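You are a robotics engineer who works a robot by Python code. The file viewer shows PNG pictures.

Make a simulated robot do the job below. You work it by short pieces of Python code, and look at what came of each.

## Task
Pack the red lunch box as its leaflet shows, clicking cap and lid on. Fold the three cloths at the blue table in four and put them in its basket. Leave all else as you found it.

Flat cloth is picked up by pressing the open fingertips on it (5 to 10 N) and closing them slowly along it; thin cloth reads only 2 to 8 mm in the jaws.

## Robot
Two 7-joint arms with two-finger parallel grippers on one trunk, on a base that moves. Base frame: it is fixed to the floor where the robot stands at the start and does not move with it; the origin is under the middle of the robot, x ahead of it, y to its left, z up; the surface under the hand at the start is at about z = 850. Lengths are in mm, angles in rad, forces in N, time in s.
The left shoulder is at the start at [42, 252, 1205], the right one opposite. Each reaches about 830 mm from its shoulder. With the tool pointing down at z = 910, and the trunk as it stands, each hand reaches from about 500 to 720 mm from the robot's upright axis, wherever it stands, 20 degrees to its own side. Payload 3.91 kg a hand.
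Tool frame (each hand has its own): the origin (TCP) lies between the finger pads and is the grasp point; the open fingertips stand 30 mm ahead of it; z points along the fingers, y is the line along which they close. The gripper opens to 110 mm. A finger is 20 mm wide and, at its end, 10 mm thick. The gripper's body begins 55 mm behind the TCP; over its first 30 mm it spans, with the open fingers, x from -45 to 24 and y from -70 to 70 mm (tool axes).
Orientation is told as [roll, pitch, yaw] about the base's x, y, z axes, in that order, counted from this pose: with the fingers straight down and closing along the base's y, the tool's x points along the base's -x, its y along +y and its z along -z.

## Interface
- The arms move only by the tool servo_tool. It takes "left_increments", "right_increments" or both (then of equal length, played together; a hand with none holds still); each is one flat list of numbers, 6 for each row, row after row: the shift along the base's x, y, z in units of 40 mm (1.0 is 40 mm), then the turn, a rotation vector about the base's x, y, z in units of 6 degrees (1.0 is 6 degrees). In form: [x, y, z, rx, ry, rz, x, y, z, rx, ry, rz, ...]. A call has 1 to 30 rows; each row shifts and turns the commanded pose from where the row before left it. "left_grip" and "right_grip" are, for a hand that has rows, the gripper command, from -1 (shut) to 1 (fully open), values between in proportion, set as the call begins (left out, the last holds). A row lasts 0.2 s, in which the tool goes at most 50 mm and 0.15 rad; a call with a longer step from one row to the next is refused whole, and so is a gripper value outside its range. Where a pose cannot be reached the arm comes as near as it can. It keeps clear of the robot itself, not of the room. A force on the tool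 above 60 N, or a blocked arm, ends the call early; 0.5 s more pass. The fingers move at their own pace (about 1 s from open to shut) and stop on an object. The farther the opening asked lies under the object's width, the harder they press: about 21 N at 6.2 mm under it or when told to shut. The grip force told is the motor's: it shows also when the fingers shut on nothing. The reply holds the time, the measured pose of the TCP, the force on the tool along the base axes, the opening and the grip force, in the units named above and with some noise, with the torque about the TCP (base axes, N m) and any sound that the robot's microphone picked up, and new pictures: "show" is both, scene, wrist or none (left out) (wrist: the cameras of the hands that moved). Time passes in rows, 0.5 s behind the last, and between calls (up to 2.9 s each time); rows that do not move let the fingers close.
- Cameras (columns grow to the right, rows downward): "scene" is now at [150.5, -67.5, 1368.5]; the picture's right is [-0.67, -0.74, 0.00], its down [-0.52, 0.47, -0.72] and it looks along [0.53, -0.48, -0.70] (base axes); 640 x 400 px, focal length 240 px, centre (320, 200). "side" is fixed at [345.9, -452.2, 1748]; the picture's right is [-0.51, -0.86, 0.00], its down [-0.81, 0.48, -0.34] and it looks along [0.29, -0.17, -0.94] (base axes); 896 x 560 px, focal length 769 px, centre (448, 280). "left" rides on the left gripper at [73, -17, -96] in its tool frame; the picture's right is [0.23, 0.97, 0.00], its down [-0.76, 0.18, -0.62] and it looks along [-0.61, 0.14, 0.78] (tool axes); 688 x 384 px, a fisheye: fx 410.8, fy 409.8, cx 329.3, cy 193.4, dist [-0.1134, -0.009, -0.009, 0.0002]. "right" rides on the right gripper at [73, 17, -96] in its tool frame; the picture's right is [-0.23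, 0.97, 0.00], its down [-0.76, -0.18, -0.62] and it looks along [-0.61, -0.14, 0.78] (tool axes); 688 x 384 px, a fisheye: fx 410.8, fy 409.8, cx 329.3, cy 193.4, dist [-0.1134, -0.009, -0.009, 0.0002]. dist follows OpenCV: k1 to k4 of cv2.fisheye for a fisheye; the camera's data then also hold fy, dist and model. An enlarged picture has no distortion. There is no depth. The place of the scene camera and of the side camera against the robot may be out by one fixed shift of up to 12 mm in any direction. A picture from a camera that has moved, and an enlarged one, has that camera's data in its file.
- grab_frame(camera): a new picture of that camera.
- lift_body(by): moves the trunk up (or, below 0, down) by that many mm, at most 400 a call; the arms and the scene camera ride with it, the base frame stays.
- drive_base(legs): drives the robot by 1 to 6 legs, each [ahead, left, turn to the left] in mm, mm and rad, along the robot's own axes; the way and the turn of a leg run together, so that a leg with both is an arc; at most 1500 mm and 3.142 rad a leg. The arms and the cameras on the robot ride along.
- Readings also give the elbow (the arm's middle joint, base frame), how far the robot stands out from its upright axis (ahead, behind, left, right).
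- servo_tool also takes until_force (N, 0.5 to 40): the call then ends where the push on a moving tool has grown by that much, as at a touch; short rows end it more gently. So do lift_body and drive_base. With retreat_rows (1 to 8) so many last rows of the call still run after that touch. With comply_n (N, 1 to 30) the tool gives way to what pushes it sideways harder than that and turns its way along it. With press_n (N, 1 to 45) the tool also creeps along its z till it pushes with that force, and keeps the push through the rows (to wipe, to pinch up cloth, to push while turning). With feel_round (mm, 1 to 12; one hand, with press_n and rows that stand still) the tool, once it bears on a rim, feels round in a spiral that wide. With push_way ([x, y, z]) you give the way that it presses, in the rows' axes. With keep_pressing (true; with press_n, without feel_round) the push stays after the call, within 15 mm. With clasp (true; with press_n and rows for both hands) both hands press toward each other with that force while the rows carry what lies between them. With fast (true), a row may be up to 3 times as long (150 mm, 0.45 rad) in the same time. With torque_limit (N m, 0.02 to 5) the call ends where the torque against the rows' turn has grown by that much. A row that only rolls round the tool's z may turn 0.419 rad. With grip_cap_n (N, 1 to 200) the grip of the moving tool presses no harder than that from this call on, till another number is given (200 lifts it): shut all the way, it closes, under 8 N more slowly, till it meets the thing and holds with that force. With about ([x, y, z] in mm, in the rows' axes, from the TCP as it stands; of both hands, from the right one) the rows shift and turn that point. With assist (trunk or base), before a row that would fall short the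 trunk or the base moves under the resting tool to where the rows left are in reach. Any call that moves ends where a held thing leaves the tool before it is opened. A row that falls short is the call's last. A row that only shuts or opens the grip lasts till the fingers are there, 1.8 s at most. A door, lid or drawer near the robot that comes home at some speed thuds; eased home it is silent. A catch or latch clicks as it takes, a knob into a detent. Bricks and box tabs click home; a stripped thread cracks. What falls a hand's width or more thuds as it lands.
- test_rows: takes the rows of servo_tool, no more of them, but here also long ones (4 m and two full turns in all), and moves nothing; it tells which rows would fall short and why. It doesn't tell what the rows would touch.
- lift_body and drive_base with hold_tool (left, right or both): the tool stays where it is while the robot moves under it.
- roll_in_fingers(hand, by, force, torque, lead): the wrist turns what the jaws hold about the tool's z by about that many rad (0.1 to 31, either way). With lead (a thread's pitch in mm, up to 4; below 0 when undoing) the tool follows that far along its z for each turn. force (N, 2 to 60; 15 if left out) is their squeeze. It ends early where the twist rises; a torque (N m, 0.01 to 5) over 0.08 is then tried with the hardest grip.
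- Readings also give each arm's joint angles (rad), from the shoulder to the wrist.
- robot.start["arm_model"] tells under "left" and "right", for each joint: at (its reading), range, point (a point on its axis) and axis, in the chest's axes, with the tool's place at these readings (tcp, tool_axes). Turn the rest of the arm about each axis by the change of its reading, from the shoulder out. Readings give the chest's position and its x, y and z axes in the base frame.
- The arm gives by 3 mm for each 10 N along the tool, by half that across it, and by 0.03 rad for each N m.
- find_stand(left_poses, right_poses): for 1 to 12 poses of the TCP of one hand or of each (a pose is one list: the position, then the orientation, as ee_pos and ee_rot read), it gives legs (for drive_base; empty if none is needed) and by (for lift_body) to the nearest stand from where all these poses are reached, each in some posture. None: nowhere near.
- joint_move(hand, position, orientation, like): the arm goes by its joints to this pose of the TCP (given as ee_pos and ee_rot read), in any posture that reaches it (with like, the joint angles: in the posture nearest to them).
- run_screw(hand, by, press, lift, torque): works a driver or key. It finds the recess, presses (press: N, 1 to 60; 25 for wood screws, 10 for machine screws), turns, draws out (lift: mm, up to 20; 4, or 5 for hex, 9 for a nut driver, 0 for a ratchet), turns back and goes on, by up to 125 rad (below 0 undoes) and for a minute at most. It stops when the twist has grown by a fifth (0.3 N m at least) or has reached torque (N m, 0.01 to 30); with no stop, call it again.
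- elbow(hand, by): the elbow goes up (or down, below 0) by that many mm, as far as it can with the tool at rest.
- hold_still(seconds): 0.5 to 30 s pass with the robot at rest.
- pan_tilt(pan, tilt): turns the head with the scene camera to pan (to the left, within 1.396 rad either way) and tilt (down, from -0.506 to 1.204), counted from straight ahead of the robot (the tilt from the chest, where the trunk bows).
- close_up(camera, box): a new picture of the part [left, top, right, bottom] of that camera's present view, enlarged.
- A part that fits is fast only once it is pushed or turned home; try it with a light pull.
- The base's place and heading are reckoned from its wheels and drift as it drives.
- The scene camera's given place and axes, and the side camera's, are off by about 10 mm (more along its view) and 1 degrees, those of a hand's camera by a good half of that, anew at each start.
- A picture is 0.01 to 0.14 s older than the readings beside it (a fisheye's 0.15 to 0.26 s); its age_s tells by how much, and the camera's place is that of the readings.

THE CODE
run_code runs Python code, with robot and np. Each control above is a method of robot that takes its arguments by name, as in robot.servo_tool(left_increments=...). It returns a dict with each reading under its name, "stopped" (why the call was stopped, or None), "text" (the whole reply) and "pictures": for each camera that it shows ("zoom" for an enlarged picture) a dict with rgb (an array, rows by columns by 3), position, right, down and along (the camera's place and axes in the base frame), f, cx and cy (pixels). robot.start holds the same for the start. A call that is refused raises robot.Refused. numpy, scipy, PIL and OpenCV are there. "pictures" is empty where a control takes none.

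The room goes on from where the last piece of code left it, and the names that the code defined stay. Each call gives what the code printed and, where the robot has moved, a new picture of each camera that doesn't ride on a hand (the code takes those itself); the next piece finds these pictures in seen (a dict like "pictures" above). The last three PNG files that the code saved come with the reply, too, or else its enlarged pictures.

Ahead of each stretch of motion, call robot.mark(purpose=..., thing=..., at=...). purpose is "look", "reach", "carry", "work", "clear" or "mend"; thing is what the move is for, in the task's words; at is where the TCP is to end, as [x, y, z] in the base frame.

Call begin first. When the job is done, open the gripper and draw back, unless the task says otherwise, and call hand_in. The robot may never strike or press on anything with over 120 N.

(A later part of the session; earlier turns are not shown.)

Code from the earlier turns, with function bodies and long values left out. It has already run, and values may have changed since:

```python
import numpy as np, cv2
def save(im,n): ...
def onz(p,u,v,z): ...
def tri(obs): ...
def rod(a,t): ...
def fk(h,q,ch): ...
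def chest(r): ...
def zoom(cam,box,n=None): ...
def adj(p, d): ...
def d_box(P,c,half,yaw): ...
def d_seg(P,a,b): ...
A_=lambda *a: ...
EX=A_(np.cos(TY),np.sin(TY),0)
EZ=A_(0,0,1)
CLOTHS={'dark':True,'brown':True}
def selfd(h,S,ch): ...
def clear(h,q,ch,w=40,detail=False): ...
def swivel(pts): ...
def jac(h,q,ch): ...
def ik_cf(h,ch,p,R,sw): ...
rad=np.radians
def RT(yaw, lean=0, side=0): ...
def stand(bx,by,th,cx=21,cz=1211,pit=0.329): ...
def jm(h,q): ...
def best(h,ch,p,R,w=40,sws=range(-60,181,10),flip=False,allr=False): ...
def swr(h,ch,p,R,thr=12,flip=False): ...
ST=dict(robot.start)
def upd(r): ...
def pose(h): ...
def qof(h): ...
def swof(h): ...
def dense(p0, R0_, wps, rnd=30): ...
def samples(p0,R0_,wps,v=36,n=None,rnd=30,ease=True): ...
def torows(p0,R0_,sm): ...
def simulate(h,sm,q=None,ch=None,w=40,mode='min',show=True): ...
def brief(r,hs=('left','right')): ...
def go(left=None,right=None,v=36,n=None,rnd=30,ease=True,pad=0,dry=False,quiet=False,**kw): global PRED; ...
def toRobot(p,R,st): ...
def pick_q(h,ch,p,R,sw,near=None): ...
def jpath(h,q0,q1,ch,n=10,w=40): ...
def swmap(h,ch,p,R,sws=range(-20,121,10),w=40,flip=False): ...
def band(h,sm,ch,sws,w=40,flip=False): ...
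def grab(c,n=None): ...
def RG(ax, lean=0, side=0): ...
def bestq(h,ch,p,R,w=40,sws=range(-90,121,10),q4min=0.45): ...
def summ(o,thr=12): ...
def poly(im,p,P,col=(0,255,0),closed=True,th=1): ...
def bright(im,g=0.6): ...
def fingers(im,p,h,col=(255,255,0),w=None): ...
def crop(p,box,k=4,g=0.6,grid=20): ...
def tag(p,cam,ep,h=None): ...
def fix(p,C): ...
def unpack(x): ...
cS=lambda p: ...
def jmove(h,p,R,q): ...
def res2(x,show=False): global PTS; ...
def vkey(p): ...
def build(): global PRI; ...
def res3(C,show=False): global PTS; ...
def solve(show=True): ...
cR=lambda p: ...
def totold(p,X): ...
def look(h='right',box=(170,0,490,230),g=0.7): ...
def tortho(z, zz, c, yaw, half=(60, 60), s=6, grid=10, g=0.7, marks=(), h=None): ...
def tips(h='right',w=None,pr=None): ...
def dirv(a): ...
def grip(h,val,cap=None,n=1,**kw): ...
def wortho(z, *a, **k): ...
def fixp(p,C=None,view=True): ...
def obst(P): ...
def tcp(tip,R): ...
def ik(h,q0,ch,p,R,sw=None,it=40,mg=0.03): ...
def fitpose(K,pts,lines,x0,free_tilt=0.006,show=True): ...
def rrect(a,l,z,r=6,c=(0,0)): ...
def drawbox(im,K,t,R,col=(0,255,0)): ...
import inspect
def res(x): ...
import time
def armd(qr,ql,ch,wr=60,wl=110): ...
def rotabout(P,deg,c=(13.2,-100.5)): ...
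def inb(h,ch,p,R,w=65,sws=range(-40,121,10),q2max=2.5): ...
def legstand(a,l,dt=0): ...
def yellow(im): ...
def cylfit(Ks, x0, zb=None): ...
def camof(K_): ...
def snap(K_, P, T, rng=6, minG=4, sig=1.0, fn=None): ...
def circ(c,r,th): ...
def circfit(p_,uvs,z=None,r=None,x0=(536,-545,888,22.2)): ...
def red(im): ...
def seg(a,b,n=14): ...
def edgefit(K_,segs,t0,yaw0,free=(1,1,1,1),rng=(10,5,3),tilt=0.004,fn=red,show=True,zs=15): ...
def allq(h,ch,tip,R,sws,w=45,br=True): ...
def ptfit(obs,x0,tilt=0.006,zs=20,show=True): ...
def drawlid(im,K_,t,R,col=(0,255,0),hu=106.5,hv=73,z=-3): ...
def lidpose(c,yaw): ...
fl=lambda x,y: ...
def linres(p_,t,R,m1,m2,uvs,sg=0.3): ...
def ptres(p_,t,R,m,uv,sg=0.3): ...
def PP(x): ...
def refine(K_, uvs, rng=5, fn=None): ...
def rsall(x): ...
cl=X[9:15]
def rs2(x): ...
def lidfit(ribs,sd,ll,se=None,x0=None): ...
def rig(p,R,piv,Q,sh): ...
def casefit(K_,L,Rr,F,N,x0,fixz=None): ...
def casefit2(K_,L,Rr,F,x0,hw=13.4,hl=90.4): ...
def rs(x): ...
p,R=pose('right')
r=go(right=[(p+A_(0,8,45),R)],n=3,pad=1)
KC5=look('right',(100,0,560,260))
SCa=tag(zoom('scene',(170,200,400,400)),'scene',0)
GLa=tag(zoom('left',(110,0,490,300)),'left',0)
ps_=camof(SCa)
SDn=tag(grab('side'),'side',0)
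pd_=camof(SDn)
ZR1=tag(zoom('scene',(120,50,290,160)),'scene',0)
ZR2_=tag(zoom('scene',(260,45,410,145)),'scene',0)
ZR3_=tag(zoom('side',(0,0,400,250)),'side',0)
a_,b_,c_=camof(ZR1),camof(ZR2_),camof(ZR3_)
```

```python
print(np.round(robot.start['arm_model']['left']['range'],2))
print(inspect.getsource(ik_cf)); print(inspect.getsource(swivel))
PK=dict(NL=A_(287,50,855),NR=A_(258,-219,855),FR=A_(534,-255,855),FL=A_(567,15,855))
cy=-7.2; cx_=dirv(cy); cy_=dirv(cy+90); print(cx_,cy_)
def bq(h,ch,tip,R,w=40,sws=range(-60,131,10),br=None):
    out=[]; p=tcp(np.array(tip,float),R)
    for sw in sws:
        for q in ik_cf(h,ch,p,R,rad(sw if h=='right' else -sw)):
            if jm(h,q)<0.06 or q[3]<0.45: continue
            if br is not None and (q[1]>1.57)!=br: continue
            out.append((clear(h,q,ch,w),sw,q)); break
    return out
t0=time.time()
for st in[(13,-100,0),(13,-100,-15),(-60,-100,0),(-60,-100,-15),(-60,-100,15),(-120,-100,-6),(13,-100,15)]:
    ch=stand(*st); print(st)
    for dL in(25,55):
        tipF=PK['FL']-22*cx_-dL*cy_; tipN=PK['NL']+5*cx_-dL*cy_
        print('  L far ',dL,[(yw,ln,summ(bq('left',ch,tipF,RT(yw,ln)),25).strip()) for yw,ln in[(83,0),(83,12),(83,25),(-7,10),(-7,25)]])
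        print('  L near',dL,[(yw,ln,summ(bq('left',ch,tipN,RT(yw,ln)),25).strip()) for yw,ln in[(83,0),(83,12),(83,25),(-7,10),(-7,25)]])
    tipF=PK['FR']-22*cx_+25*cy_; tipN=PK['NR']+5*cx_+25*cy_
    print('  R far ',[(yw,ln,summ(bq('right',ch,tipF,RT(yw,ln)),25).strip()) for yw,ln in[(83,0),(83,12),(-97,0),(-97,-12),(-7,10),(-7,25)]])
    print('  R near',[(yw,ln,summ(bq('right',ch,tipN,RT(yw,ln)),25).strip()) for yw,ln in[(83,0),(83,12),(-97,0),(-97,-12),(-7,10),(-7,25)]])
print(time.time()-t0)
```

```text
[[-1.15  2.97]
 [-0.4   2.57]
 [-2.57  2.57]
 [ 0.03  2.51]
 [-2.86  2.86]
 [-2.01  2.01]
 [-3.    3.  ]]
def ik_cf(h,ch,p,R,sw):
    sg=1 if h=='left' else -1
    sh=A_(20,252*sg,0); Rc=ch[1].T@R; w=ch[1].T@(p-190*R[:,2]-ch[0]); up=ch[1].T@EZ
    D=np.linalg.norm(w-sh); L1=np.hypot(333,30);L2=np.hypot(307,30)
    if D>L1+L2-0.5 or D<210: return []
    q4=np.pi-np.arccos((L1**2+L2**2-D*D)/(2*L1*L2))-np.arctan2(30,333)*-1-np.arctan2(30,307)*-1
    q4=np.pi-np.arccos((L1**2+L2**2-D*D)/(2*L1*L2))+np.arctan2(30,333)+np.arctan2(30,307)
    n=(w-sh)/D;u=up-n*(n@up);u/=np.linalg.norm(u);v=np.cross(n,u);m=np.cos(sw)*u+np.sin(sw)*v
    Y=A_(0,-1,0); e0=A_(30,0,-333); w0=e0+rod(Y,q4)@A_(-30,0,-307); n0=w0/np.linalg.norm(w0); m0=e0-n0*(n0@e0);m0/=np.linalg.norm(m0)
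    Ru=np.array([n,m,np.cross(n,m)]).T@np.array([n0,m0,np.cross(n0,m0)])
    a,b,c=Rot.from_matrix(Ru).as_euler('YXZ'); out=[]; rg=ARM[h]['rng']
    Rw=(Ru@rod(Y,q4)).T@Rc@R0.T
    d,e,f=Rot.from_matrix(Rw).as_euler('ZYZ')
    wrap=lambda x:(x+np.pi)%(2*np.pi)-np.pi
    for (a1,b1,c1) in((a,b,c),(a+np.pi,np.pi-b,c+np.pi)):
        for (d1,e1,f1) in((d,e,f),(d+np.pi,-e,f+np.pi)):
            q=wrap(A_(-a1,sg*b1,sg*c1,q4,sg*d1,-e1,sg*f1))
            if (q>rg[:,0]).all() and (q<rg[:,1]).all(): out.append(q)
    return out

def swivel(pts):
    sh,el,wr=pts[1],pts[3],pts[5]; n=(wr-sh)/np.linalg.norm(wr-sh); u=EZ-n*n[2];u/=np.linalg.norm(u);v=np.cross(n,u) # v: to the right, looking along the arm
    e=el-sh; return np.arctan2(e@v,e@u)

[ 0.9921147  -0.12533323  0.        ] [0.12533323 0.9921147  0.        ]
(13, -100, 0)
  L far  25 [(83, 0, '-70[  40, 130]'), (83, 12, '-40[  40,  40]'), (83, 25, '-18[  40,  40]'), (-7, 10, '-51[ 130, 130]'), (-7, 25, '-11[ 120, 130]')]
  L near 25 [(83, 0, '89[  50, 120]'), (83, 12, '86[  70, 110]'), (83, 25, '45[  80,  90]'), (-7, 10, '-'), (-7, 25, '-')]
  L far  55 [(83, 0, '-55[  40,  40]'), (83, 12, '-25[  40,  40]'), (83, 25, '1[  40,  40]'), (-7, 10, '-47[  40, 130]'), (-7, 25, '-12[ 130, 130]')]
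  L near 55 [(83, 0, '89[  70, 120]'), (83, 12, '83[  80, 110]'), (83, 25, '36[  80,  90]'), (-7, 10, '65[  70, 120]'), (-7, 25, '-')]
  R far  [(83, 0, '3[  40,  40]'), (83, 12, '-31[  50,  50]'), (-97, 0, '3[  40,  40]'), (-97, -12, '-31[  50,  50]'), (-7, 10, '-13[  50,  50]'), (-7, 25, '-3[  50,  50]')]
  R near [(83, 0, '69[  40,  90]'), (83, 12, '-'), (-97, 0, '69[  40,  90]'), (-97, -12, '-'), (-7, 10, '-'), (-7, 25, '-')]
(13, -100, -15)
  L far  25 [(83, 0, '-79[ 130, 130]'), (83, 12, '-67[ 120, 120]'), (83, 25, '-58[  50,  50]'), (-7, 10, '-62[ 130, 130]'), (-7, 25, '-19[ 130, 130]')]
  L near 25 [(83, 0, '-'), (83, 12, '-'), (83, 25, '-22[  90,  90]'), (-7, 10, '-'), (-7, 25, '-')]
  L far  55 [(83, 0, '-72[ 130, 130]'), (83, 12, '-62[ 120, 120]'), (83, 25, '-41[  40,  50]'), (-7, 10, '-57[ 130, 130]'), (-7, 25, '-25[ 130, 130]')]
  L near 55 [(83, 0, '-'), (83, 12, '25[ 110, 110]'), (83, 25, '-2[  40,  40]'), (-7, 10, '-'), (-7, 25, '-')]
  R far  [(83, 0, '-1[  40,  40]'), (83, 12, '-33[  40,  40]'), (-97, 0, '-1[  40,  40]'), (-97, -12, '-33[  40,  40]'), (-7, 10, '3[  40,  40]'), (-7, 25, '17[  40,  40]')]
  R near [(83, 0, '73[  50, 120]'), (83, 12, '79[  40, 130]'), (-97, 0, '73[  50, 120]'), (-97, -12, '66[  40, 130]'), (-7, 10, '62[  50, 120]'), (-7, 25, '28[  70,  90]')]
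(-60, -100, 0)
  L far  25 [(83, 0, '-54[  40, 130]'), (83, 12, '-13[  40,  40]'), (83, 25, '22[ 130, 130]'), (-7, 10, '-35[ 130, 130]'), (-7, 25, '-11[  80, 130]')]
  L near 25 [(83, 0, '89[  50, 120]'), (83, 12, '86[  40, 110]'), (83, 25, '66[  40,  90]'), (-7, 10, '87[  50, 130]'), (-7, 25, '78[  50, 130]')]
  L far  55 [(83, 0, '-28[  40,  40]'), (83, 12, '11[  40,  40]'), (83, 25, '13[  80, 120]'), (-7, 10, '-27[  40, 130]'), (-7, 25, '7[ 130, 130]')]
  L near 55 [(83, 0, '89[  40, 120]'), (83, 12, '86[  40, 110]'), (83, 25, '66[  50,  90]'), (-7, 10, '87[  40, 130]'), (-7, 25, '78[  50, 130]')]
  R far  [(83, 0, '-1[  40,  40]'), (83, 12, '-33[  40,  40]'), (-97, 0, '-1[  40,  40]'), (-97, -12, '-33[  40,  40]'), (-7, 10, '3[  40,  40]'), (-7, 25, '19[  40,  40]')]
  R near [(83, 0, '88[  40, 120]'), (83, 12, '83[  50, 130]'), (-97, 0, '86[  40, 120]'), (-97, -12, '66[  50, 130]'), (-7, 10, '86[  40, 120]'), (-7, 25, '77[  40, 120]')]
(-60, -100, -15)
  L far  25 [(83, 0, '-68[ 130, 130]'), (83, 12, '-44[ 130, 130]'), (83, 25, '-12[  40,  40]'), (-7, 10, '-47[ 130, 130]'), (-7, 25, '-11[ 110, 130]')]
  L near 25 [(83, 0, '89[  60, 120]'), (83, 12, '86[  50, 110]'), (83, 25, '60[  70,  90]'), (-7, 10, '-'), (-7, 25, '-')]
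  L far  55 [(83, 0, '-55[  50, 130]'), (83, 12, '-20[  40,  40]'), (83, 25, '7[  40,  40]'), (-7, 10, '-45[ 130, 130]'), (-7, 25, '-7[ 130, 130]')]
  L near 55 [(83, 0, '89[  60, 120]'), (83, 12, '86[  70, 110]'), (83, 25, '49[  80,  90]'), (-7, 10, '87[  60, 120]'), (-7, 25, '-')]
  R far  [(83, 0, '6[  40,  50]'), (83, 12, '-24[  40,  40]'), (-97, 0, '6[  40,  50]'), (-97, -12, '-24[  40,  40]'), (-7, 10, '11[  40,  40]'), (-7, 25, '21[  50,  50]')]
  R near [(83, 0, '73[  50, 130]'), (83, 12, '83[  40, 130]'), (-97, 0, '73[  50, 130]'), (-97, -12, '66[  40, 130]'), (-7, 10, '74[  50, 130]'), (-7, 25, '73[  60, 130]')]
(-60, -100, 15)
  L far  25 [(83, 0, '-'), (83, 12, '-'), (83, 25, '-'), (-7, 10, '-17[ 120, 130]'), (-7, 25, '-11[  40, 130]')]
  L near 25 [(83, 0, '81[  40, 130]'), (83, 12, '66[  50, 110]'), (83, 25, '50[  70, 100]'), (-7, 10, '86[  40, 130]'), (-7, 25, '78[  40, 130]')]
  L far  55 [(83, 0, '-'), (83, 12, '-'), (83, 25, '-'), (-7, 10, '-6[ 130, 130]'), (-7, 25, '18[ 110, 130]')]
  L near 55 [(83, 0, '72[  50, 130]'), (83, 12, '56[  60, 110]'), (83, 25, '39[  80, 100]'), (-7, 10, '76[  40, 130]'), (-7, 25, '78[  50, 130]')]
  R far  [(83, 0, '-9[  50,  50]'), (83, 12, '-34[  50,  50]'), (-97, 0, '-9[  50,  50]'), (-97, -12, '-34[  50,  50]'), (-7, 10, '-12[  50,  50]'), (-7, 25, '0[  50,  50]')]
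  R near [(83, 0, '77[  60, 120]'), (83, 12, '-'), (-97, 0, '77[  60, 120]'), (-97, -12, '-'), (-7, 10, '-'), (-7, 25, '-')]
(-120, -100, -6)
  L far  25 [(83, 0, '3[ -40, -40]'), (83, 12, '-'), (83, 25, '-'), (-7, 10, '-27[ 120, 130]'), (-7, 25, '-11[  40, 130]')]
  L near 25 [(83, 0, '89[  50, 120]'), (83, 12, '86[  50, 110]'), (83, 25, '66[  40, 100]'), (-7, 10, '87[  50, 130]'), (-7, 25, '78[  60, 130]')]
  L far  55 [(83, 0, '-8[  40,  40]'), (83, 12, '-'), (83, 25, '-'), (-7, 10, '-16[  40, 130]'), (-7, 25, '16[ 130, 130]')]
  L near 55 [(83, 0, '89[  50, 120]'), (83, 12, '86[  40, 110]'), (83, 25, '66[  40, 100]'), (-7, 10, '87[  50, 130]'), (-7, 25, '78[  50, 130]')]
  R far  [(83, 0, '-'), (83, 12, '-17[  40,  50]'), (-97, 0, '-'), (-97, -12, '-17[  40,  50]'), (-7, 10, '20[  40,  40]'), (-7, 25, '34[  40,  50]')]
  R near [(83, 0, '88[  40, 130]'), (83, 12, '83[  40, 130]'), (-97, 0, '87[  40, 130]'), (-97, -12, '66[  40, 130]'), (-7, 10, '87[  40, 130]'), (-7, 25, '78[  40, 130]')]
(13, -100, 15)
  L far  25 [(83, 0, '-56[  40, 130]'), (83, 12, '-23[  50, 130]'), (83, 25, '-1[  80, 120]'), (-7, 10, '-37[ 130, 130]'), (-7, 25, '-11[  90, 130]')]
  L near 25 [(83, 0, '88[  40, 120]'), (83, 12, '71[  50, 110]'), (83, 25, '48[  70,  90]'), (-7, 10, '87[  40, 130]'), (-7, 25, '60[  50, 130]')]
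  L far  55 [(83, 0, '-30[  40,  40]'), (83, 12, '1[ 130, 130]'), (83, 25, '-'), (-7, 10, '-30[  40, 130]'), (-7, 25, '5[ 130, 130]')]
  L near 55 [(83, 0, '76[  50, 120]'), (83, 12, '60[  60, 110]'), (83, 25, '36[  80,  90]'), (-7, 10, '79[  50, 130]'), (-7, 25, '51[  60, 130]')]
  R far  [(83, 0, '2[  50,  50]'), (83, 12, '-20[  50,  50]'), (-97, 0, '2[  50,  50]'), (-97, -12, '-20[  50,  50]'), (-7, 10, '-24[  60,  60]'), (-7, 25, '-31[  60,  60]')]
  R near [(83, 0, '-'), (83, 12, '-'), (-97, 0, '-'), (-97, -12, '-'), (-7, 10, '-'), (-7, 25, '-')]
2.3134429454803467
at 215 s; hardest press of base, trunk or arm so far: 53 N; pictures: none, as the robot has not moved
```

```python
for n,uvs in dict(top=[(20,255),(100,232),(178,208),(250,187),(330,163),(410,138),(487,117),(560,100),(634,82)]).items():
    P=np.array([onz(c_,*uv,1322) for uv in uvs]); print(P.round()[[0,-1]],np.linalg.norm(np.diff(P,axis=0),axis=1).round(1))
def RD(yaw,pitch,roll=0):
    # fingers point along azimuth yaw, pitch below the horizontal; roll 0: closing level, camera below; 180: camera on top
    return RT(yaw,90-pitch)@rod(EZ,rad(roll))
print(RD(0,0).round(2),RD(0,0,180).round(2))
CL0=dict(CLOTHS); CLOTHS.update(dark=False,brown=False)
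def railp(y,pitch=30): 
    c=A_(768+(y-10)*68/570,y,1310); return c+12*(-EX*np.cos(rad(pitch))+EZ*np.sin(rad(pitch)))
def bq2(h,ch,tip,R,w=40,sws=range(-180,181,15)):
    out=[]; p=tcp(np.array(tip,float),R)
    for sw in sws:
        for q in ik_cf(h,ch,p,R,rad(sw if h=='right' else -sw)):
            if jm(h,q)<0.05 or q[3]<0.4: continue
            d=clear(h,q,ch,w,True); d.pop('rail',None); out.append((min(d.values()) if d else 80,sw,q)); break
    return out
for st in[(13,-100,-6),(13,-100,-20),(13,-100,8)]:
  for cz in(1211,1260):
    ch=stand(*st,cz=cz); print(st,cz)
    for h,ys in(('left',(-60,-110,-200,-320)),('right',(-250,-400,-505))):
        for y in ys:
            print('  ',h,y,[(dy,pt,summ(bq2(h,ch,railp(y,pt),RD(-6.2+dy,pt,180)),25).strip()) for dy,pt in[(0,0),(0,25),(0,45),(-15 if h=='left' else 10,15),(-25 if h=='left' else -10,25)]])
CLOTHS.update(CL0)
```

```text
[[ 732. -345. 1322.]
 [ 697. -528. 1322.]] [23.3 23.1 21.5 24.2 24.5 23.6 22.4 23. ]
[[-0.  0.  1.]
 [ 0.  1.  0.]
 [-1.  0. -0.]] [[ 0.  0.  1.]
 [ 0. -1.  0.]
 [ 1.  0. -0.]]
(13, -100, -6) 1211
   left -60 [(0, 0, '-15[  45, 165]'), (0, 25, '31[  30,  60]'), (0, 45, '55[  30,  60]'), (-15, 15, '-3[  45,  60]'), (-25, 25, '7[  45,  75]')]
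   left -110 [(0, 0, '30[  30,  30]'), (0, 25, '63[  30,  60]'), (0, 45, '37[  30,  60]'), (-15, 15, '36[  30,  45]'), (-25, 25, '38[  45,  60]')]
   left -200 [(0, 0, '33[  30,  45]'), (0, 25, '32[  30,  60]'), (0, 45, '-'), (-15, 15, '54[  30,  60]'), (-25, 25, '56[  30,  60]')]
   left -320 [(0, 0, '-15[  75,  90]'), (0, 25, '-'), (0, 45, '-'), (-15, 15, '7[  30,  90]'), (-25, 25, '6[  30,  90]')]
   right -250 [(0, 0, '77[  30, 120]'), (0, 25, '68[  30, 150]'), (0, 45, '41[  30, 120]'), (10, 15, '80[  30, 165]'), (-10, 25, '55[  30, 135]')]
   right -400 [(0, 0, '80[  45, 135]'), (0, 25, '80[  45, 165]'), (0, 45, '80[  45, 150]'), (10, 15, '80[  60, 150]'), (-10, 25, '80[  45, 165]')]
   right -505 [(0, 0, '80[  45, 150]'), (0, 25, '80[-165, 165]'), (0, 45, '80[-165, 165]'), (10, 15, '80[-150, 165]'), (-10, 25, '80[-150, 165]')]
(13, -100, -6) 1260
   left -60 [(0, 0, '11[-180, 180]'), (0, 25, '31[  30,  75]'), (0, 45, '61[  30,  75]'), (-15, 15, '-3[  45,  75]'), (-25, 25, '7[  45,  90]')]
   left -110 [(0, 0, '37[  30,  30]'), (0, 25, '63[  30,  60]'), (0, 45, '47[  30,  75]'), (-15, 15, '32[  45,  45]'), (-25, 25, '38[  45,  75]')]
   left -200 [(0, 0, '34[  30,  45]'), (0, 25, '35[  30,  60]'), (0, 45, '1[  30, 105]'), (-15, 15, '53[  30,  60]'), (-25, 25, '56[  30,  60]')]
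   left -320 [(0, 0, '-8[  75, 105]'), (0, 25, '-'), (0, 45, '-'), (-15, 15, '10[  45, 105]'), (-25, 25, '13[  45,  75]')]
   right -250 [(0, 0, '80[  30, 165]'), (0, 25, '71[  30, 150]'), (0, 45, '51[  30, 135]'), (10, 15, '80[  30, 165]'), (-10, 25, '58[  30, 150]')]
   right -400 [(0, 0, '80[  45, 150]'), (0, 25, '80[  45, 165]'), (0, 45, '80[  45, 150]'), (10, 15, '80[-165, 150]'), (-10, 25, '80[  45, 165]')]
   right -505 [(0, 0, '80[-150, 150]'), (0, 25, '80[-165, 150]'), (0, 45, '80[-165, 165]'), (10, 15, '80[-180, 180]'), (-10, 25, '80[  60, 165]')]
(13, -100, -20) 1211
   left -60 [(0, 0, '18[-165,-165]'), (0, 25, '31[-165,  60]'), (0, 45, '61[-165,  60]'), (-15, 15, '-3[-150,  75]'), (-25, 25, '7[  60,  75]')]
   left -110 [(0, 0, '33[-180, 180]'), (0, 25, '74[-180, 180]'), (0, 45, '80[  45,  60]'), (-15, 15, '28[-165,-165]'), (-25, 25, '38[  60,  60]')]
   left -200 [(0, 0, '69[  30, 165]'), (0, 25, '70[  30, 165]'), (0, 45, '56[  30,  60]'), (-15, 15, '62[  45,  45]'), (-25, 25, '74[  45,  60]')]
   left -320 [(0, 0, '34[  30, 135]'), (0, 25, '30[  30,  90]'), (0, 45, '-'), (-15, 15, '50[  30, 150]'), (-25, 25, '55[  30, 150]')]
   right -250 [(0, 0, '31[  45, 120]'), (0, 25, '16[  30,  90]'), (0, 45, '-'), (10, 15, '37[  30, 120]'), (-10, 25, '-1[  45,  75]')]
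   right -400 [(0, 0, '77[  30, 165]'), (0, 25, '63[  30, 150]'), (0, 45, '-'), (10, 15, '78[  45, 165]'), (-10, 25, '53[  30, 135]')]
   right -505 [(0, 0, '80[  45, 150]'), (0, 25, '80[  45, 150]'), (0, 45, '-'), (10, 15, '80[-180, 180]'), (-10, 25, '76[  45, 165]')]
(13, -100, -20) 1260
   left -60 [(0, 0, '18[-165,-165]'), (0, 25, '31[-165,  60]'), (0, 45, '61[-165,  75]'), (-15, 15, '-3[-150,  75]'), (-25, 25, '7[  60,  75]')]
   left -110 [(0, 0, '32[-180, 180]'), (0, 25, '75[-180, 180]'), (0, 45, '80[  45,  75]'), (-15, 15, '26[-165,-165]'), (-25, 25, '38[  60,  60]')]
   left -200 [(0, 0, '65[  30, 165]'), (0, 25, '77[  30, 165]'), (0, 45, '66[  30, 165]'), (-15, 15, '75[  45,  60]'), (-25, 25, '80[  45,  60]')]
   left -320 [(0, 0, '33[  45, 135]'), (0, 25, '34[  30, 120]'), (0, 45, '-'), (-15, 15, '54[  30, 150]'), (-25, 25, '61[  30,  60]')]
   right -250 [(0, 0, '34[  60, 120]'), (0, 25, '20[  45,  90]'), (0, 45, '-'), (10, 15, '39[  30, 135]'), (-10, 25, '5[  45,  90]')]
   right -400 [(0, 0, '80[  45, 165]'), (0, 25, '67[  30, 165]'), (0, 45, '31[  30, 120]'), (10, 15, '80[  45, 150]'), (-10, 25, '57[  30, 150]')]
   right -505 [(0, 0, '80[  45, 150]'), (0, 25, '80[  45, 150]'), (0, 45, '50[  45, 165]'), (10, 15, '80[-180, 180]'), (-10, 25, '80[  45, 165]')]
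(13, -100, 8) 1211
   left -60 [(0, 0, '-4[  30,  30]'), (0, 25, '31[  30,  60]'), (0, 45, '-'), (-15, 15, '-3[  30,  60]'), (-25, 25, '7[  30,  75]')]
   left -110 [(0, 0, '19[  30,  30]'), (0, 25, '13[  30,  75]'), (0, 45, '-'), (-15, 15, '27[  30,  30]'), (-25, 25, '30[  30,  60]')]
   left -200 [(0, 0, '-8[  60, 105]'), (0, 25, '-'), (0, 45, '-'), (-15, 15, '6[  30,  75]'), (-25, 25, '-3[  45,  90]')]
   left -320 [(0, 0, '-'), (0, 25, '-'), (0, 45, '-'), (-15, 15, '-'), (-25, 25, '-')]
   right -250 [(0, 0, '80[  45, 105]'), (0, 25, '80[-180, 180]'), (0, 45, '80[  45, 165]'), (10, 15, '80[  45, 105]'), (-10, 25, '80[-180, 180]')]
   right -400 [(0, 0, '80[  45, 120]'), (0, 25, '80[-150, 120]'), (0, 45, '80[-150, 150]'), (10, 15, '80[  45, 135]'), (-10, 25, '80[-150, 120]')]
   right -505 [(0, 0, '80[ -45, 135]'), (0, 25, '80[-120, 135]'), (0, 45, '80[-150, 165]'), (10, 15, '80[-120, 150]'), (-10, 25, '80[-135, 135]')]
(13, -100, 8) 1260
   left -60 [(0, 0, '0[  30,  30]'), (0, 25, '31[  30,  75]'), (0, 45, '-'), (-15, 15, '-3[  30,  75]'), (-25, 25, '7[  30,  90]')]
   left -110 [(0, 0, '14[  30,  45]'), (0, 25, '17[  45,  75]'), (0, 45, '-'), (-15, 15, '30[  30,  45]'), (-25, 25, '36[  30,  75]')]
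   left -200 [(0, 0, '-3[  75, 120]'), (0, 25, '-'), (0, 45, '-'), (-15, 15, '9[  45,  75]'), (-25, 25, '5[  45,  90]')]
   left -320 [(0, 0, '-'), (0, 25, '-'), (0, 45, '-'), (-15, 15, '-'), (-25, 25, '-')]
   right -250 [(0, 0, '80[  45, 105]'), (0, 25, '80[-180, 180]'), (0, 45, '80[  45, 165]'), (10, 15, '80[  45, 120]'), (-10, 25, '80[-180, 180]')]
   right -400 [(0, 0, '80[  45, 120]'), (0, 25, '80[-150, 135]'), (0, 45, '80[-150, 150]'), (10, 15, '80[ -30, 135]'), (-10, 25, '80[  60, 135]')]
   right -505 [(0, 0, '80[ -45, 135]'), (0, 25, '80[-135, 150]'), (0, 45, '80[-150, 165]'), (10, 15, '80[-120, 150]'), (-10, 25, '80[-135, 150]')]
at 215 s; hardest press of base, trunk or arm so far: 53 N; pictures: none, as the robot has not moved
```

```python
def OR(h,cam,back=0,out=0,yaw=cy):
    # closing along the cloth's x; cam 'in'/'out'; back: wrist toward the robot; out: wrist outward
    s=1 if h=='left' else -1
    y=yaw+(90 if (cam=='in')==(h=='left') else -90)
    return rod(dirv(yaw+90),rad(-back))@rod(dirv(yaw),rad(-s*out))@RT(y,0)
print(OR('left','in',30,5).round(2))
base=dict(left=PK['NL']-16*cy_,right=PK['NR']+16*cy_)
keys=[(28,0,0),(40,150,15),(0,285,35),(150,135,35),(70,95,20),(28,5,0)]
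for st in[(-60,-100,-6),(-100,-100,-6),(-140,-100,-6)]:
    ch=stand(*st); print(st)
    for h in('left','right'):
        for cam in('in','out'):
            row=[]
            for s_,z_,bk in keys:
                o=bq(h,ch,base[h]+s_*cx_+z_*EZ,OR(h,cam,bk,4 if cam=='in' else 0),w=20,sws=range(30,151,10),br=False); row.append(summ(o,30))
            print('  ',h,cam,' '.join(row))
ch=stand(-100,-100,-6)
for h in('left','right'):
    for cam in('in','out'):
        print(h,cam)
        for s_,z_,bk in keys[:4]:
            R=OR(h,cam,bk,0)
            print('     ',[q.round(2).tolist() for q in ik_cf(h,ch,tcp(base[h]+s_*cx_+z_*EZ,R),R,rad(90 if h=='right' else -90)) if q[1]<1.57])
```

```text
[[-0.17 -0.86  0.48]
 [-0.98  0.11 -0.15]
 [ 0.08 -0.5  -0.86]]
(-60, -100, -6)
   left in  62[  50, 130]  79[  50, 110]              -  14[  50, 140]  60[  50, 120]  62[  50, 130]
   left out  72[  50, 120]  88[  50, 110]              -  34[  50, 130]  71[  50, 120]  72[  50, 120]
   right in  62[  40, 130]  98[  30, 110]              -  75[  30, 130]  91[  30, 120]  63[  40, 130]
   right out  80[  40, 120]  92[  30, 100]              -  89[  30, 120]  95[  30, 110]  81[  40, 120]
(-100, -100, -6)
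   left in  62[  50, 130]  79[  50, 120]              -  14[  50, 150]  60[  50, 130]  62[  50, 130]
   left out  72[  50, 120]  88[  50, 110]              -  34[  50, 140]  71[  50, 120]  72[  50, 120]
   right in  62[  40, 130]  97[  30, 110]  18[  50,  90]  75[  30, 140]  91[  30, 120]  63[  40, 130]
   right out  81[  40, 130]  92[  30, 110]  10[  50,  90]  89[  30, 130]  93[  30, 120]  83[  40, 130]
(-140, -100, -6)
   left in  62[  50, 130]  79[  50, 120] 103[  70, 110]  14[  50, 150]  60[  50, 130]  62[  50, 130]
   left out  72[  50, 130]  88[  50, 110]  99[  60, 100]  34[  50, 150]  71[  50, 130]  72[  50, 130]
   right in  62[  40, 140]  95[  30, 120]  44[  50, 100]  75[  40, 150]  91[  40, 130]  63[  40, 130]
   right out  81[  40, 130]  89[  30, 110]  38[  40,  90]  88[  30, 150]  90[  30, 120]  83[  40, 130]
left in
      [[1.63, 0.75, -1.67, 2.04, 1.27, -1.41, 2.87], [1.63, 0.75, -1.67, 2.04, -1.87, 1.41, -0.27]]
      [[1.93, 0.82, -1.56, 2.28, -1.79, 1.55, -0.13]]
      []
      [[1.83, 0.78, -1.6, 2.13, 0.88, -1.4, 2.97], [1.83, 0.78, -1.6, 2.13, -2.26, 1.4, -0.18]]
left out
      [[1.63, 0.75, -1.67, 2.04, 1.27, -1.41, -0.27], [1.63, 0.75, -1.67, 2.04, -1.87, 1.41, 2.87]]
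      [[1.93, 0.82, -1.56, 2.28, 1.35, -1.55, -0.13]]
      []
      [[1.83, 0.78, -1.6, 2.13, 0.88, -1.4, -0.18], [1.83, 0.78, -1.6, 2.13, -2.26, 1.4, 2.97]]
right in
      [[1.69, 0.43, -1.73, 1.89, -1.83, 1.4, -0.05]]
      [[1.92, 0.46, -1.55, 2.13, -1.8, 1.62, 0.11]]
      [[2.09, 0.37, -1.28, 2.36, 1.37, -1.94, -2.8], [2.09, 0.37, -1.28, 2.36, -1.77, 1.94, 0.34]]
      [[1.84, 0.45, -1.62, 1.99, -2.26, 1.53, 0.01]]
right out
      [[1.69, 0.43, -1.73, 1.89, 1.31, -1.4, -0.05]]
      [[1.92, 0.46, -1.55, 2.13, 1.34, -1.62, 0.11]]
      [[2.09, 0.37, -1.28, 2.36, 1.37, -1.94, 0.34], [2.09, 0.37, -1.28, 2.36, -1.77, 1.94, -2.8]]
      [[1.84, 0.45, -1.62, 1.99, 0.88, -1.53, 0.01]]
at 215 s; hardest press of base, trunk or arm so far: 53 N; pictures: none, as the robot has not moved
```

```python
BK=A_(682,-137,862); by_=-6.5; bex=dirv(by_); bey=dirv(by_+90)
keysB=[(-65,270,35),(75,135,50),(-60,12,20)]
for st in[(13,-100,-6),(13,-100,-20),(13,-100,15),(13,-100,34),(0,0,-6),(10,60,-6),(20,130,-6)]:
    ch=stand(*st); print(st)
    for h in('left','right'):
        if h=='left' and st[2]>0 or h=='left' and st[1]>-50: continue
        for l_ in(68,-68):
            row=[]
            for s_,z_,bk in keysB:
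                o=bq(h,ch,BK+s_*bex+l_*bey+z_*EZ,OR(h,'in',bk,0,by_),w=20,sws=range(0,151,10)); row.append(summ(o,30))
            for s_,z_,bk in keysB:
                o=bq(h,ch,BK+s_*bex+l_*bey+z_*EZ,RT(by_,bk),w=20,sws=range(0,151,10)); row.append(summ(o,30))
            print('  ',h,l_,' '.join(row))
```

```text
(13, -100, -6)
   left 68   9[  30,  30] -38[ 150, 150] -35[ 150, 150]   9[  30,  30] -38[ 150, 150] -35[ 150, 150]
   left -68  37[  30,  50]  20[ 130, 130]  24[ 140, 140]  37[  30,  50]  20[ 130, 130]  24[ 140, 140]
   right 68   0[  30, 140]              -   0[  70, 140]  13[  50, 110]              -   5[  80, 120]
   right -68  68[  30, 120]  40[  50,  60]  31[  40,  40]  68[  30, 120]  40[  50,  60]  31[  40,  40]
(13, -100, -20)
   left 68  -9[  50,  50] -47[ 150, 150] -45[ 150, 150]  -9[  50,  50] -47[ 150, 150] -45[ 150, 150]
   left -68  69[  30,  40]  -6[ 150, 150]  15[ 150, 150]  69[  30,  40]  -6[ 150, 150]  15[ 150, 150]
   right 68              -              -              -              -              -              -
   right -68  23[  50, 110]              -   5[  70, 140]  23[  50, 110]              -   5[  70, 140]
(13, -100, 15)
   right 68   0[  30, 110]   0[  40, 150]   0[  40,  70]  34[  30, 100]  34[  40,  70]  34[  40,  60]
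   right -68 118[  50, 100]  60[  50,  70]  35[  50,  50] 125[  50, 100]  75[  50,  70]  35[  50,  50]
(13, -100, 34)
   right 68   0[  50,  90]   0[  50, 150]   0[  50,  80]  34[  50,  90]  34[  50,  80]  34[  50,  70]
   right -68 118[  40, 100]  60[  30,  80]  78[  30,  60] 133[  40, 100]  83[  30,  80]  78[  30,  60]
(0, 0, -6)
   right 68   0[  20, 150]   0[  40, 150]   0[  40, 150]  34[  20, 140]  28[  80, 120]  34[  60, 130]
   right -68  96[  40, 140]  58[  40,  70]  41[  40,  40]  96[  40, 140]  58[  40,  70]  41[  40,  40]
(10, 60, -6)
   right 68   0[  30, 140]   0[  40, 150]   0[  40, 150]  34[  30, 140]  34[  40, 150]  34[  40, 150]
   right -68 113[  40, 140]  60[  40, 150]  33[  50,  50] 113[  40, 140]  69[  40, 150]  33[  50,  50]
(20, 130, -6)
   right 68   0[  40, 130]   0[  40, 150]   0[  40, 150]  34[  40, 130]  34[  40, 150]  34[  40, 150]
   right -68 118[  50, 140]  60[  50, 150]  53[  50, 150] 131[  50, 140]  73[  50, 150]  53[  50, 150]
at 215 s; hardest press of base, trunk or arm so far: 53 N; pictures: none, as the robot has not moved
```

```python
p,R=pose('right'); ch=chest(ST)
Rr=RT(-60,5)
wp=[(A_(575,-380,1025),RT(-90,3)),(A_(520,-190,1060),Rr)]
qs=simulate('right',samples(p,R,wp,v=42,rnd=40),w=40); qr=qs[-1]
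x0,y0,t0_=ST['robot x, y, heading']; t0_=np.degrees(t0_)
def legto(a,b):
    d=A_(b[0]-a[0],b[1]-a[1],0); dt=rad(b[2]-a[2]); m=rad(a[2])+dt/2; v=rod(EZ,-m)@d/np.sinc(dt/2/np.pi); return [float(v[0]),float(v[1]),float(dt)]
def legpts(a,leg,n=5):
    o=[]
    for f in np.linspace(0,1,n+1)[1:]:
        dt=leg[2]*f; v=rod(EZ,rad(a[2])+dt/2)@A_(leg[0]*f,leg[1]*f,0)*np.sinc(dt/2/np.pi); o.append((a[0]+v[0],a[1]+v[1],a[2]+np.degrees(dt)))
    return o
A0=(x0,y0,t0_); A1=(-135,-45,20); A2=(-140,-60,-6.5)
for a,b in((A0,A1),(A1,A2)):
    lg=legto(a,b); print(np.round(lg,2))
    for s_ in legpts(a,lg):
        c_2=stand(*s_); print(np.round(s_),fk('right',qr,c_2)[0].round(),clear('right',qr,c_2,40,True),clear('left',qof('left'),c_2,110,True))
ch2=stand(*A2)
tipR=base['right']+28*cx_+55*EZ; RR=OR('right','in',0,3)
qb=[q for q in ik_cf('right',ch2,tcp(tipR,RR),RR,rad(85)) if q[1]<1.57 and q[5]>0][0]; print(qb.round(2))
jpath('right',qr,qb,ch2)
```

```text
0 [ 576. -454.  996.] ok sw 40 [ 0.49  2.19 -0.86  1.92 -1.07  0.84 -0.98] {'leaf': 73, 'dark': 78}
1 [ 576. -417. 1010.] ok sw 41 [ 0.43  2.21 -0.73  1.98 -1.11  0.88 -0.92] {'leaf': 64}
2 [ 573. -380. 1023.] ok sw 43 [ 0.38  2.22 -0.6   2.03 -1.13  0.92 -0.88] {'leaf': 54}
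3 [ 564. -343. 1032.] ok sw 44 [ 0.33  2.24 -0.47  2.09 -1.16  0.94 -0.84] {'leaf': 41}
4 [ 554. -306. 1039.] ok sw 45 [ 0.26  2.25 -0.33  2.15 -1.17  0.96 -0.81] {'leaf': 35}
5 [ 543. -268. 1046.] ok sw 45 [ 0.17  2.27 -0.18  2.19 -1.18  0.97 -0.78] {'leaf': 41}
6 [ 532. -231. 1052.] ok sw 45 [ 0.08  2.31 -0.03  2.21 -1.16  0.98 -0.77] {'leaf': 62}
7 [ 524. -203. 1058.] ok sw 44 [ 0.01  2.36  0.08  2.22 -1.14  0.98 -0.77] {}
8 [ 520. -190. 1060.] ok sw 43 [-0.02  2.38  0.13  2.22 -1.13  0.98 -0.78] {}
[-110.01  121.12   -0.26]
[-14. -94.  32.] [ 484. -207. 1058.] {'leaf': 72} {'self': 34}
[-45. -84.  29.] [ 446. -223. 1058.] {'leaf': 67} {'self': 34}
[-76. -72.  26.] [ 407. -237. 1058.] {'leaf': 70} {'self': 34}
[-106.  -59.   23.] [ 368. -249. 1058.] {'leaf': 71} {'self': 34}
[-135.  -45.   20.] [ 328. -259. 1058.] {'leaf': 79} {'self': 34}
[ -6.79 -14.44  -0.46]
[-135.  -48.   15.] [ 306. -304. 1058.] {'leaf': 68} {'self': 34}
[-136.  -51.    9.] [ 280. -346. 1058.] {} {'self': 34}
[-137.  -54.    4.] [ 250. -387. 1058.] {} {'self': 34}
[-138.  -57.   -1.] [ 216. -424. 1058.] {} {'self': 34}
[-140.  -60.   -6.] [ 179. -458. 1058.] {} {'self': 34}
[ 1.85  0.53 -1.73  1.85 -1.66  1.35 -0.23]
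0.0 [ 179. -458. 1058.] tilt 5 sw 44 {}
0.1 [ 169. -508. 1059.] tilt 3 sw 53 {}
0.2 [ 159. -534. 1039.] tilt 7 sw 62 {}
0.3 [ 158. -535. 1008.] tilt 14 sw 72 {}
0.4 [ 169. -511.  973.] tilt 20 sw 80 {}
0.5 [ 191. -467.  945.] tilt 25 sw 88 {}
0.6 [ 217. -409.  927.] tilt 28 sw 94 {'leaf': 64}
0.7 [ 240. -346.  921.] tilt 27 sw 97 {'leaf': 43}
0.8 [ 259. -286.  924.] tilt 23 sw 97 {'leaf': 32}
0.9 [ 273. -239.  930.] tilt 15 sw 93 {'leaf': 40}
1.0 [ 287. -208.  940.] tilt 3 sw 85 {'leaf': 78}
at 215 s; hardest press of base, trunk or arm so far: 53 N; pictures: none, as the robot has not moved
```

```python
def reframe(P,Rm,a,b):
    # pose given for stand a -> same pose relative to the robot at stand b
    Q=rod(EZ,rad(b[2]-a[2])); return A_(b[0],b[1],0)+Q@(P-A_(a[0],a[1],0)),Q@Rm
tipL=base['left']+20*cx_+100*EZ; RLL=OR('left','in',0,3)
pL,RL_=reframe(tcp(tipL,RLL),RLL,A2,A0); print(pL)
smL=samples(*pose('left'),[(pL,RL_)],n=16); qL=simulate('left',smL,w=60)[-1]
for a,b in((A0,A1),(A1,A2)):
    for s_ in legpts(a,legto(a,b),3):
        c_2=stand(*s_); print(np.round(s_),fk('left',qL,c_2)[0].round(),clear('left',qL,c_2,60,True),round(armd(qr,qL,c_2)))
tipR=base['right']+20*cx_+100*EZ
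qb=[q for q in ik_cf('right',ch2,tcp(tipR,RR),RR,rad(85)) if q[1]<1.57 and q[5]>0][0]; print(qb.round(2))
jpath('right',qr,qb,ch2); print([round(armd(qr+(qb-qr)*t,qL,ch2)) for t in np.linspace(0,1,8)])
```

```text
[290.61325126 262.19427035 984.95888604]
0 [ 227.   63. 1067.] ok sw 100 [ 1.78  0.41 -1.31  2.45 -1.71  1.54 -2.33] {'self': 37}
1 [ 232.   77. 1061.] ok sw 101 [ 1.77  0.44 -1.32  2.45 -1.74  1.55 -2.17] {'self': 43}
2 [ 236.   91. 1056.] ok sw 101 [ 1.75  0.47 -1.32  2.44 -1.76  1.57 -2.02] {'self': 50}
3 [ 241.  106. 1050.] ok sw 101 [ 1.74  0.49 -1.33  2.43 -1.78  1.59 -1.86] {'self': 55}
4 [ 245.  120. 1044.] ok sw 101 [ 1.72  0.52 -1.33  2.41 -1.8   1.61 -1.71] {'self': 61}
5 [ 250.  134. 1038.] ok sw 102 [ 1.7   0.54 -1.33  2.38 -1.81  1.63 -1.57] {'self': 71}
6 [ 254.  148. 1032.] ok sw 102 [ 1.69  0.56 -1.33  2.35 -1.81  1.65 -1.42] {}
7 [ 259.  162. 1026.] ok sw 102 [ 1.67  0.57 -1.32  2.32 -1.82  1.66 -1.28] {}
8 [ 263.  176. 1021.] ok sw 103 [ 1.66  0.59 -1.32  2.28 -1.82  1.68 -1.14] {}
9 [ 268.  190. 1015.] ok sw 103 [ 1.64  0.6  -1.31  2.24 -1.81  1.69 -1.  ] {}
10 [ 272.  204. 1009.] ok sw 104 [ 1.62  0.62 -1.3   2.19 -1.81  1.7  -0.86] {}
11 [ 277.  218. 1003.] ok sw 104 [ 1.61  0.63 -1.29  2.14 -1.8   1.71 -0.73] {}
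12 [281. 233. 997.] ok sw 104 [ 1.59  0.64 -1.28  2.09 -1.79  1.72 -0.6 ] {}
13 [286. 247. 991.] ok sw 105 [ 1.58  0.64 -1.27  2.03 -1.78  1.72 -0.47] {}
14 [289. 257. 987.] ok sw 105 [ 1.56  0.65 -1.26  1.99 -1.77  1.72 -0.37] {}
15 [291. 262. 985.] ok sw 105 [ 1.56  0.65 -1.25  1.97 -1.76  1.72 -0.32] {}
[-35. -87.  30.] [267. 252. 983.] {} 300
[-86. -68.  25.] [244. 243. 983.] {} 300
[-135.  -45.   20.] [220. 237. 983.] {} 300
[-136.  -50.   11.] [258. 174. 983.] {} 300
[-138.  -55.    2.] [286. 106. 983.] {} 300
[-140.  -60.   -6.] [304.  34. 983.] {'cab': 72} 300
[ 1.93  0.55 -1.7   1.91 -1.57  1.41 -0.2 ]
0.0 [ 179. -458. 1058.] tilt 5 sw 44 {}
0.1 [ 168. -505. 1062.] tilt 3 sw 53 {}
0.2 [ 158. -529. 1046.] tilt 8 sw 63 {}
0.3 [ 158. -527. 1019.] tilt 14 sw 73 {}
0.4 [ 170. -503.  990.] tilt 21 sw 81 {}
0.5 [ 193. -458.  968.] tilt 26 sw 89 {}
0.6 [ 218. -402.  957.] tilt 29 sw 95 {'leaf': 78}
0.7 [ 240. -340.  957.] tilt 28 sw 99 {'leaf': 60}
0.8 [ 257. -283.  963.] tilt 24 sw 98 {'leaf': 54}
0.9 [ 268. -236.  973.] tilt 15 sw 94 {'leaf': 64}
1.0 [ 279. -207.  985.] tilt 3 sw 85 {}
[300, 380, 380, 380, 331, 232, 126, 41]
at 215 s; hardest press of base, trunk or arm so far: 53 N; pictures: none, as the robot has not moved
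```

```python
robot.mark(purpose='reach',thing='pink checked cloth',at=[285.,-207.,885.])
pL2=pL+A_(0,0,15)
r=go(right=wp,left=[(pL2,RL_)],n=14,rnd=40,left_grip=40/55-1,right_grip=40/55-1)
SB5=tag(zoom('side',(245,265,495,465)),'side',0); save(bright(SB5['rgb'],0.7),'a.png')
r=upd(robot.drive_base(legs=[legto(A0,A1),legto(A1,A2)])); brief(r); print(ST['robot x, y, heading'],ST['stands out'])
```

```text
Traceback (most recent call last):
  File "code178", line 3, in <module>
    r=go(right=wp,left=[(pL2,RL_)],n=14,rnd=40,left_grip=40/55-1,right_grip=40/55-1)
  File "code22", line 65, in go
    r=upd(robot.servo_tool(**a,**kw)); HIST.append((PRED,{h:qof(h) for h in W},chest(ST)))
          ~~~~~~~~~~~~~~~~^^^^^^^^^^
Refused: row 2 steps farther than a row can; nothing moved
at 215 s; hardest press of base, trunk or arm so far: 53 N; pictures: scene, side
```

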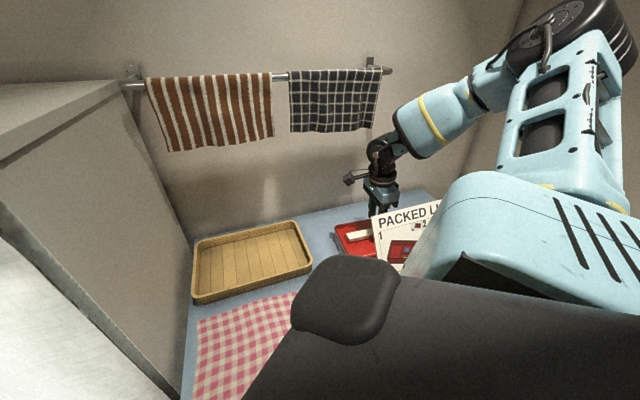

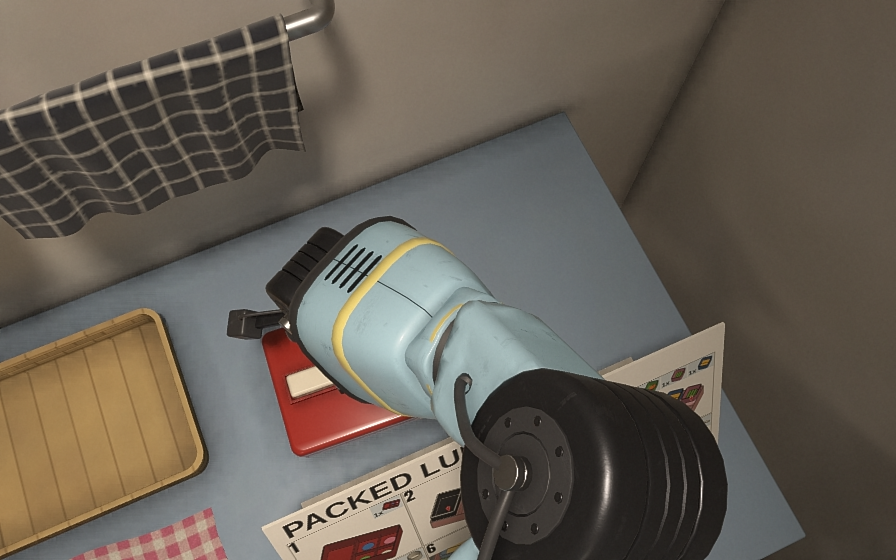

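```python
r=go(right=wp,left=[(pL2,RL_)],n=22,rnd=40,left_grip=40/55-1,right_grip=40/55-1)
r=upd(robot.drive_base(legs=[legto(A0,A1),legto(A1,A2)])); brief(r); print(ST['robot x, y, heading'],ST['stands out'])
SB5=tag(zoom('side',(245,265,495,465)),'side',0); save(bright(SB5['rgb'],0.7),'a.png')
```

```text
t 220.2 stopped: None
  left [291.0, 262.1, 1000.2] [ -0.2   2.9 124.2] w 40.2 gf 0.1 F [0.1, -0.3, 0.0] T [0.05, 0.01, 0.0] sw 106 [ 1.59  0.65 -1.25  1.98 -1.73  1.74 -0.31] {}
  right [521.1, -189.6, 1059.6] [ -0.1  -5.2 -59.8] w 40.2 gf 0.0 F [0.0, 0.0, -0.1] T [-0.01, 0.0, 0.0] sw 48 [-0.03  2.33  0.18  2.22 -1.17  1.03 -0.75] {}
  * left joints allow a turn about the tool's z of : [2.618, -3.316]
  * right joints allow a turn about the tool's z of : [3.84, -2.269]
  * hardest press of base, trunk or arm so far : 53 N
  * stops so far : 2
t 223.5 stopped: None
  left [302.7, 33.5, 1000.2] [-0.1  2.9 83. ] w 40.2 gf 0.0 F [0.1, -0.7, 0.0] T [0.09, 0.02, 0.0] sw 106 [ 1.59  0.65 -1.25  1.97 -1.73  1.74 -0.31] {'cab': 73}
  right [178.6, -458.0, 1059.6] [-1.00e-01 -5.10e+00 -1.01e+02] w 40.2 gf 0.1 F [0.1, 0.0, -0.1] T [0.0, 0.01, 0.0] sw 48 [-0.03  2.33  0.17  2.22 -1.17  1.03 -0.75] {}
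  * hardest press of base, trunk or arm so far : 53 N
  * stops so far : 2
[-141.2, -61.6, -0.109] [490.0, 280.0, 500.0, 570.0]
at 224 s; hardest press of base, trunk or arm so far: 53 N; pictures: scene, side, a.png
```

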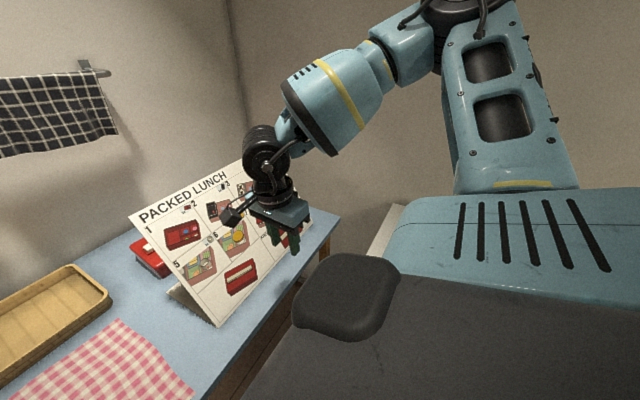

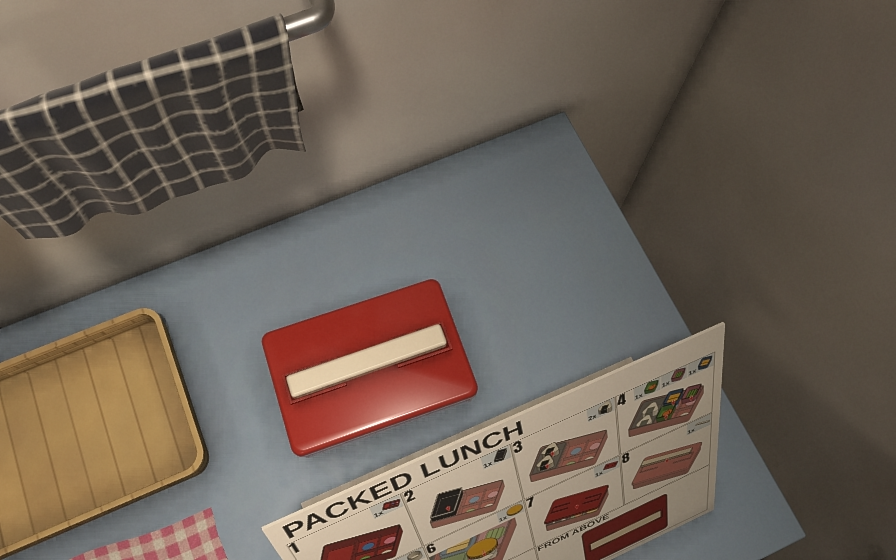

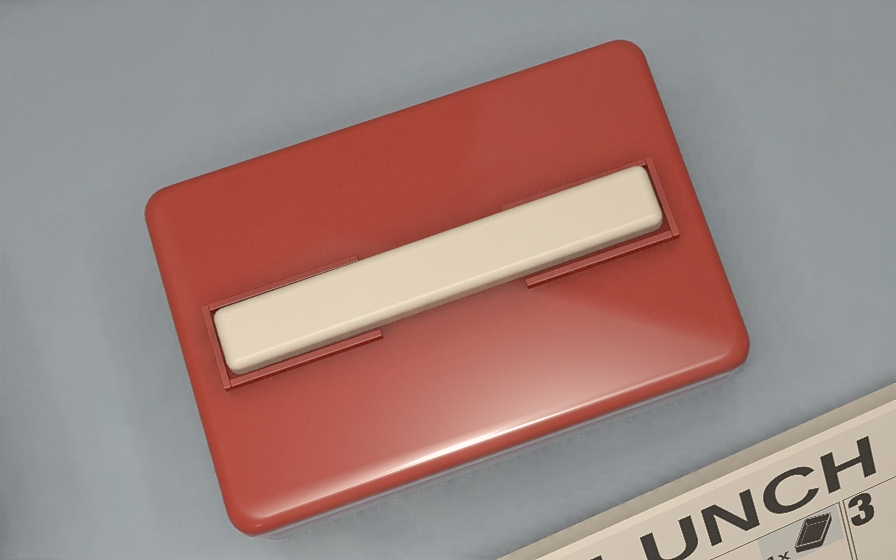

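```python
Za=zoom('side',(380,305,470,375)); Zb=zoom('side',(270,345,360,415))
save(np.vstack([bright(Za['rgb'],0.7)[60:500],bright(Zb['rgb'],0.7)[60:500]]),'a.png')
Zc=zoom('side',(560,420,730,560)); save(bright(Zc['rgb'],0.8),'b.png')
Zd=zoom('scene',(120,160,330,330)); save(bright(Zd['rgb'],0.9),'c.png')
```

```text
at 224 s; hardest press of base, trunk or arm so far: 53 N; pictures: a.png, b.png, c.png
```

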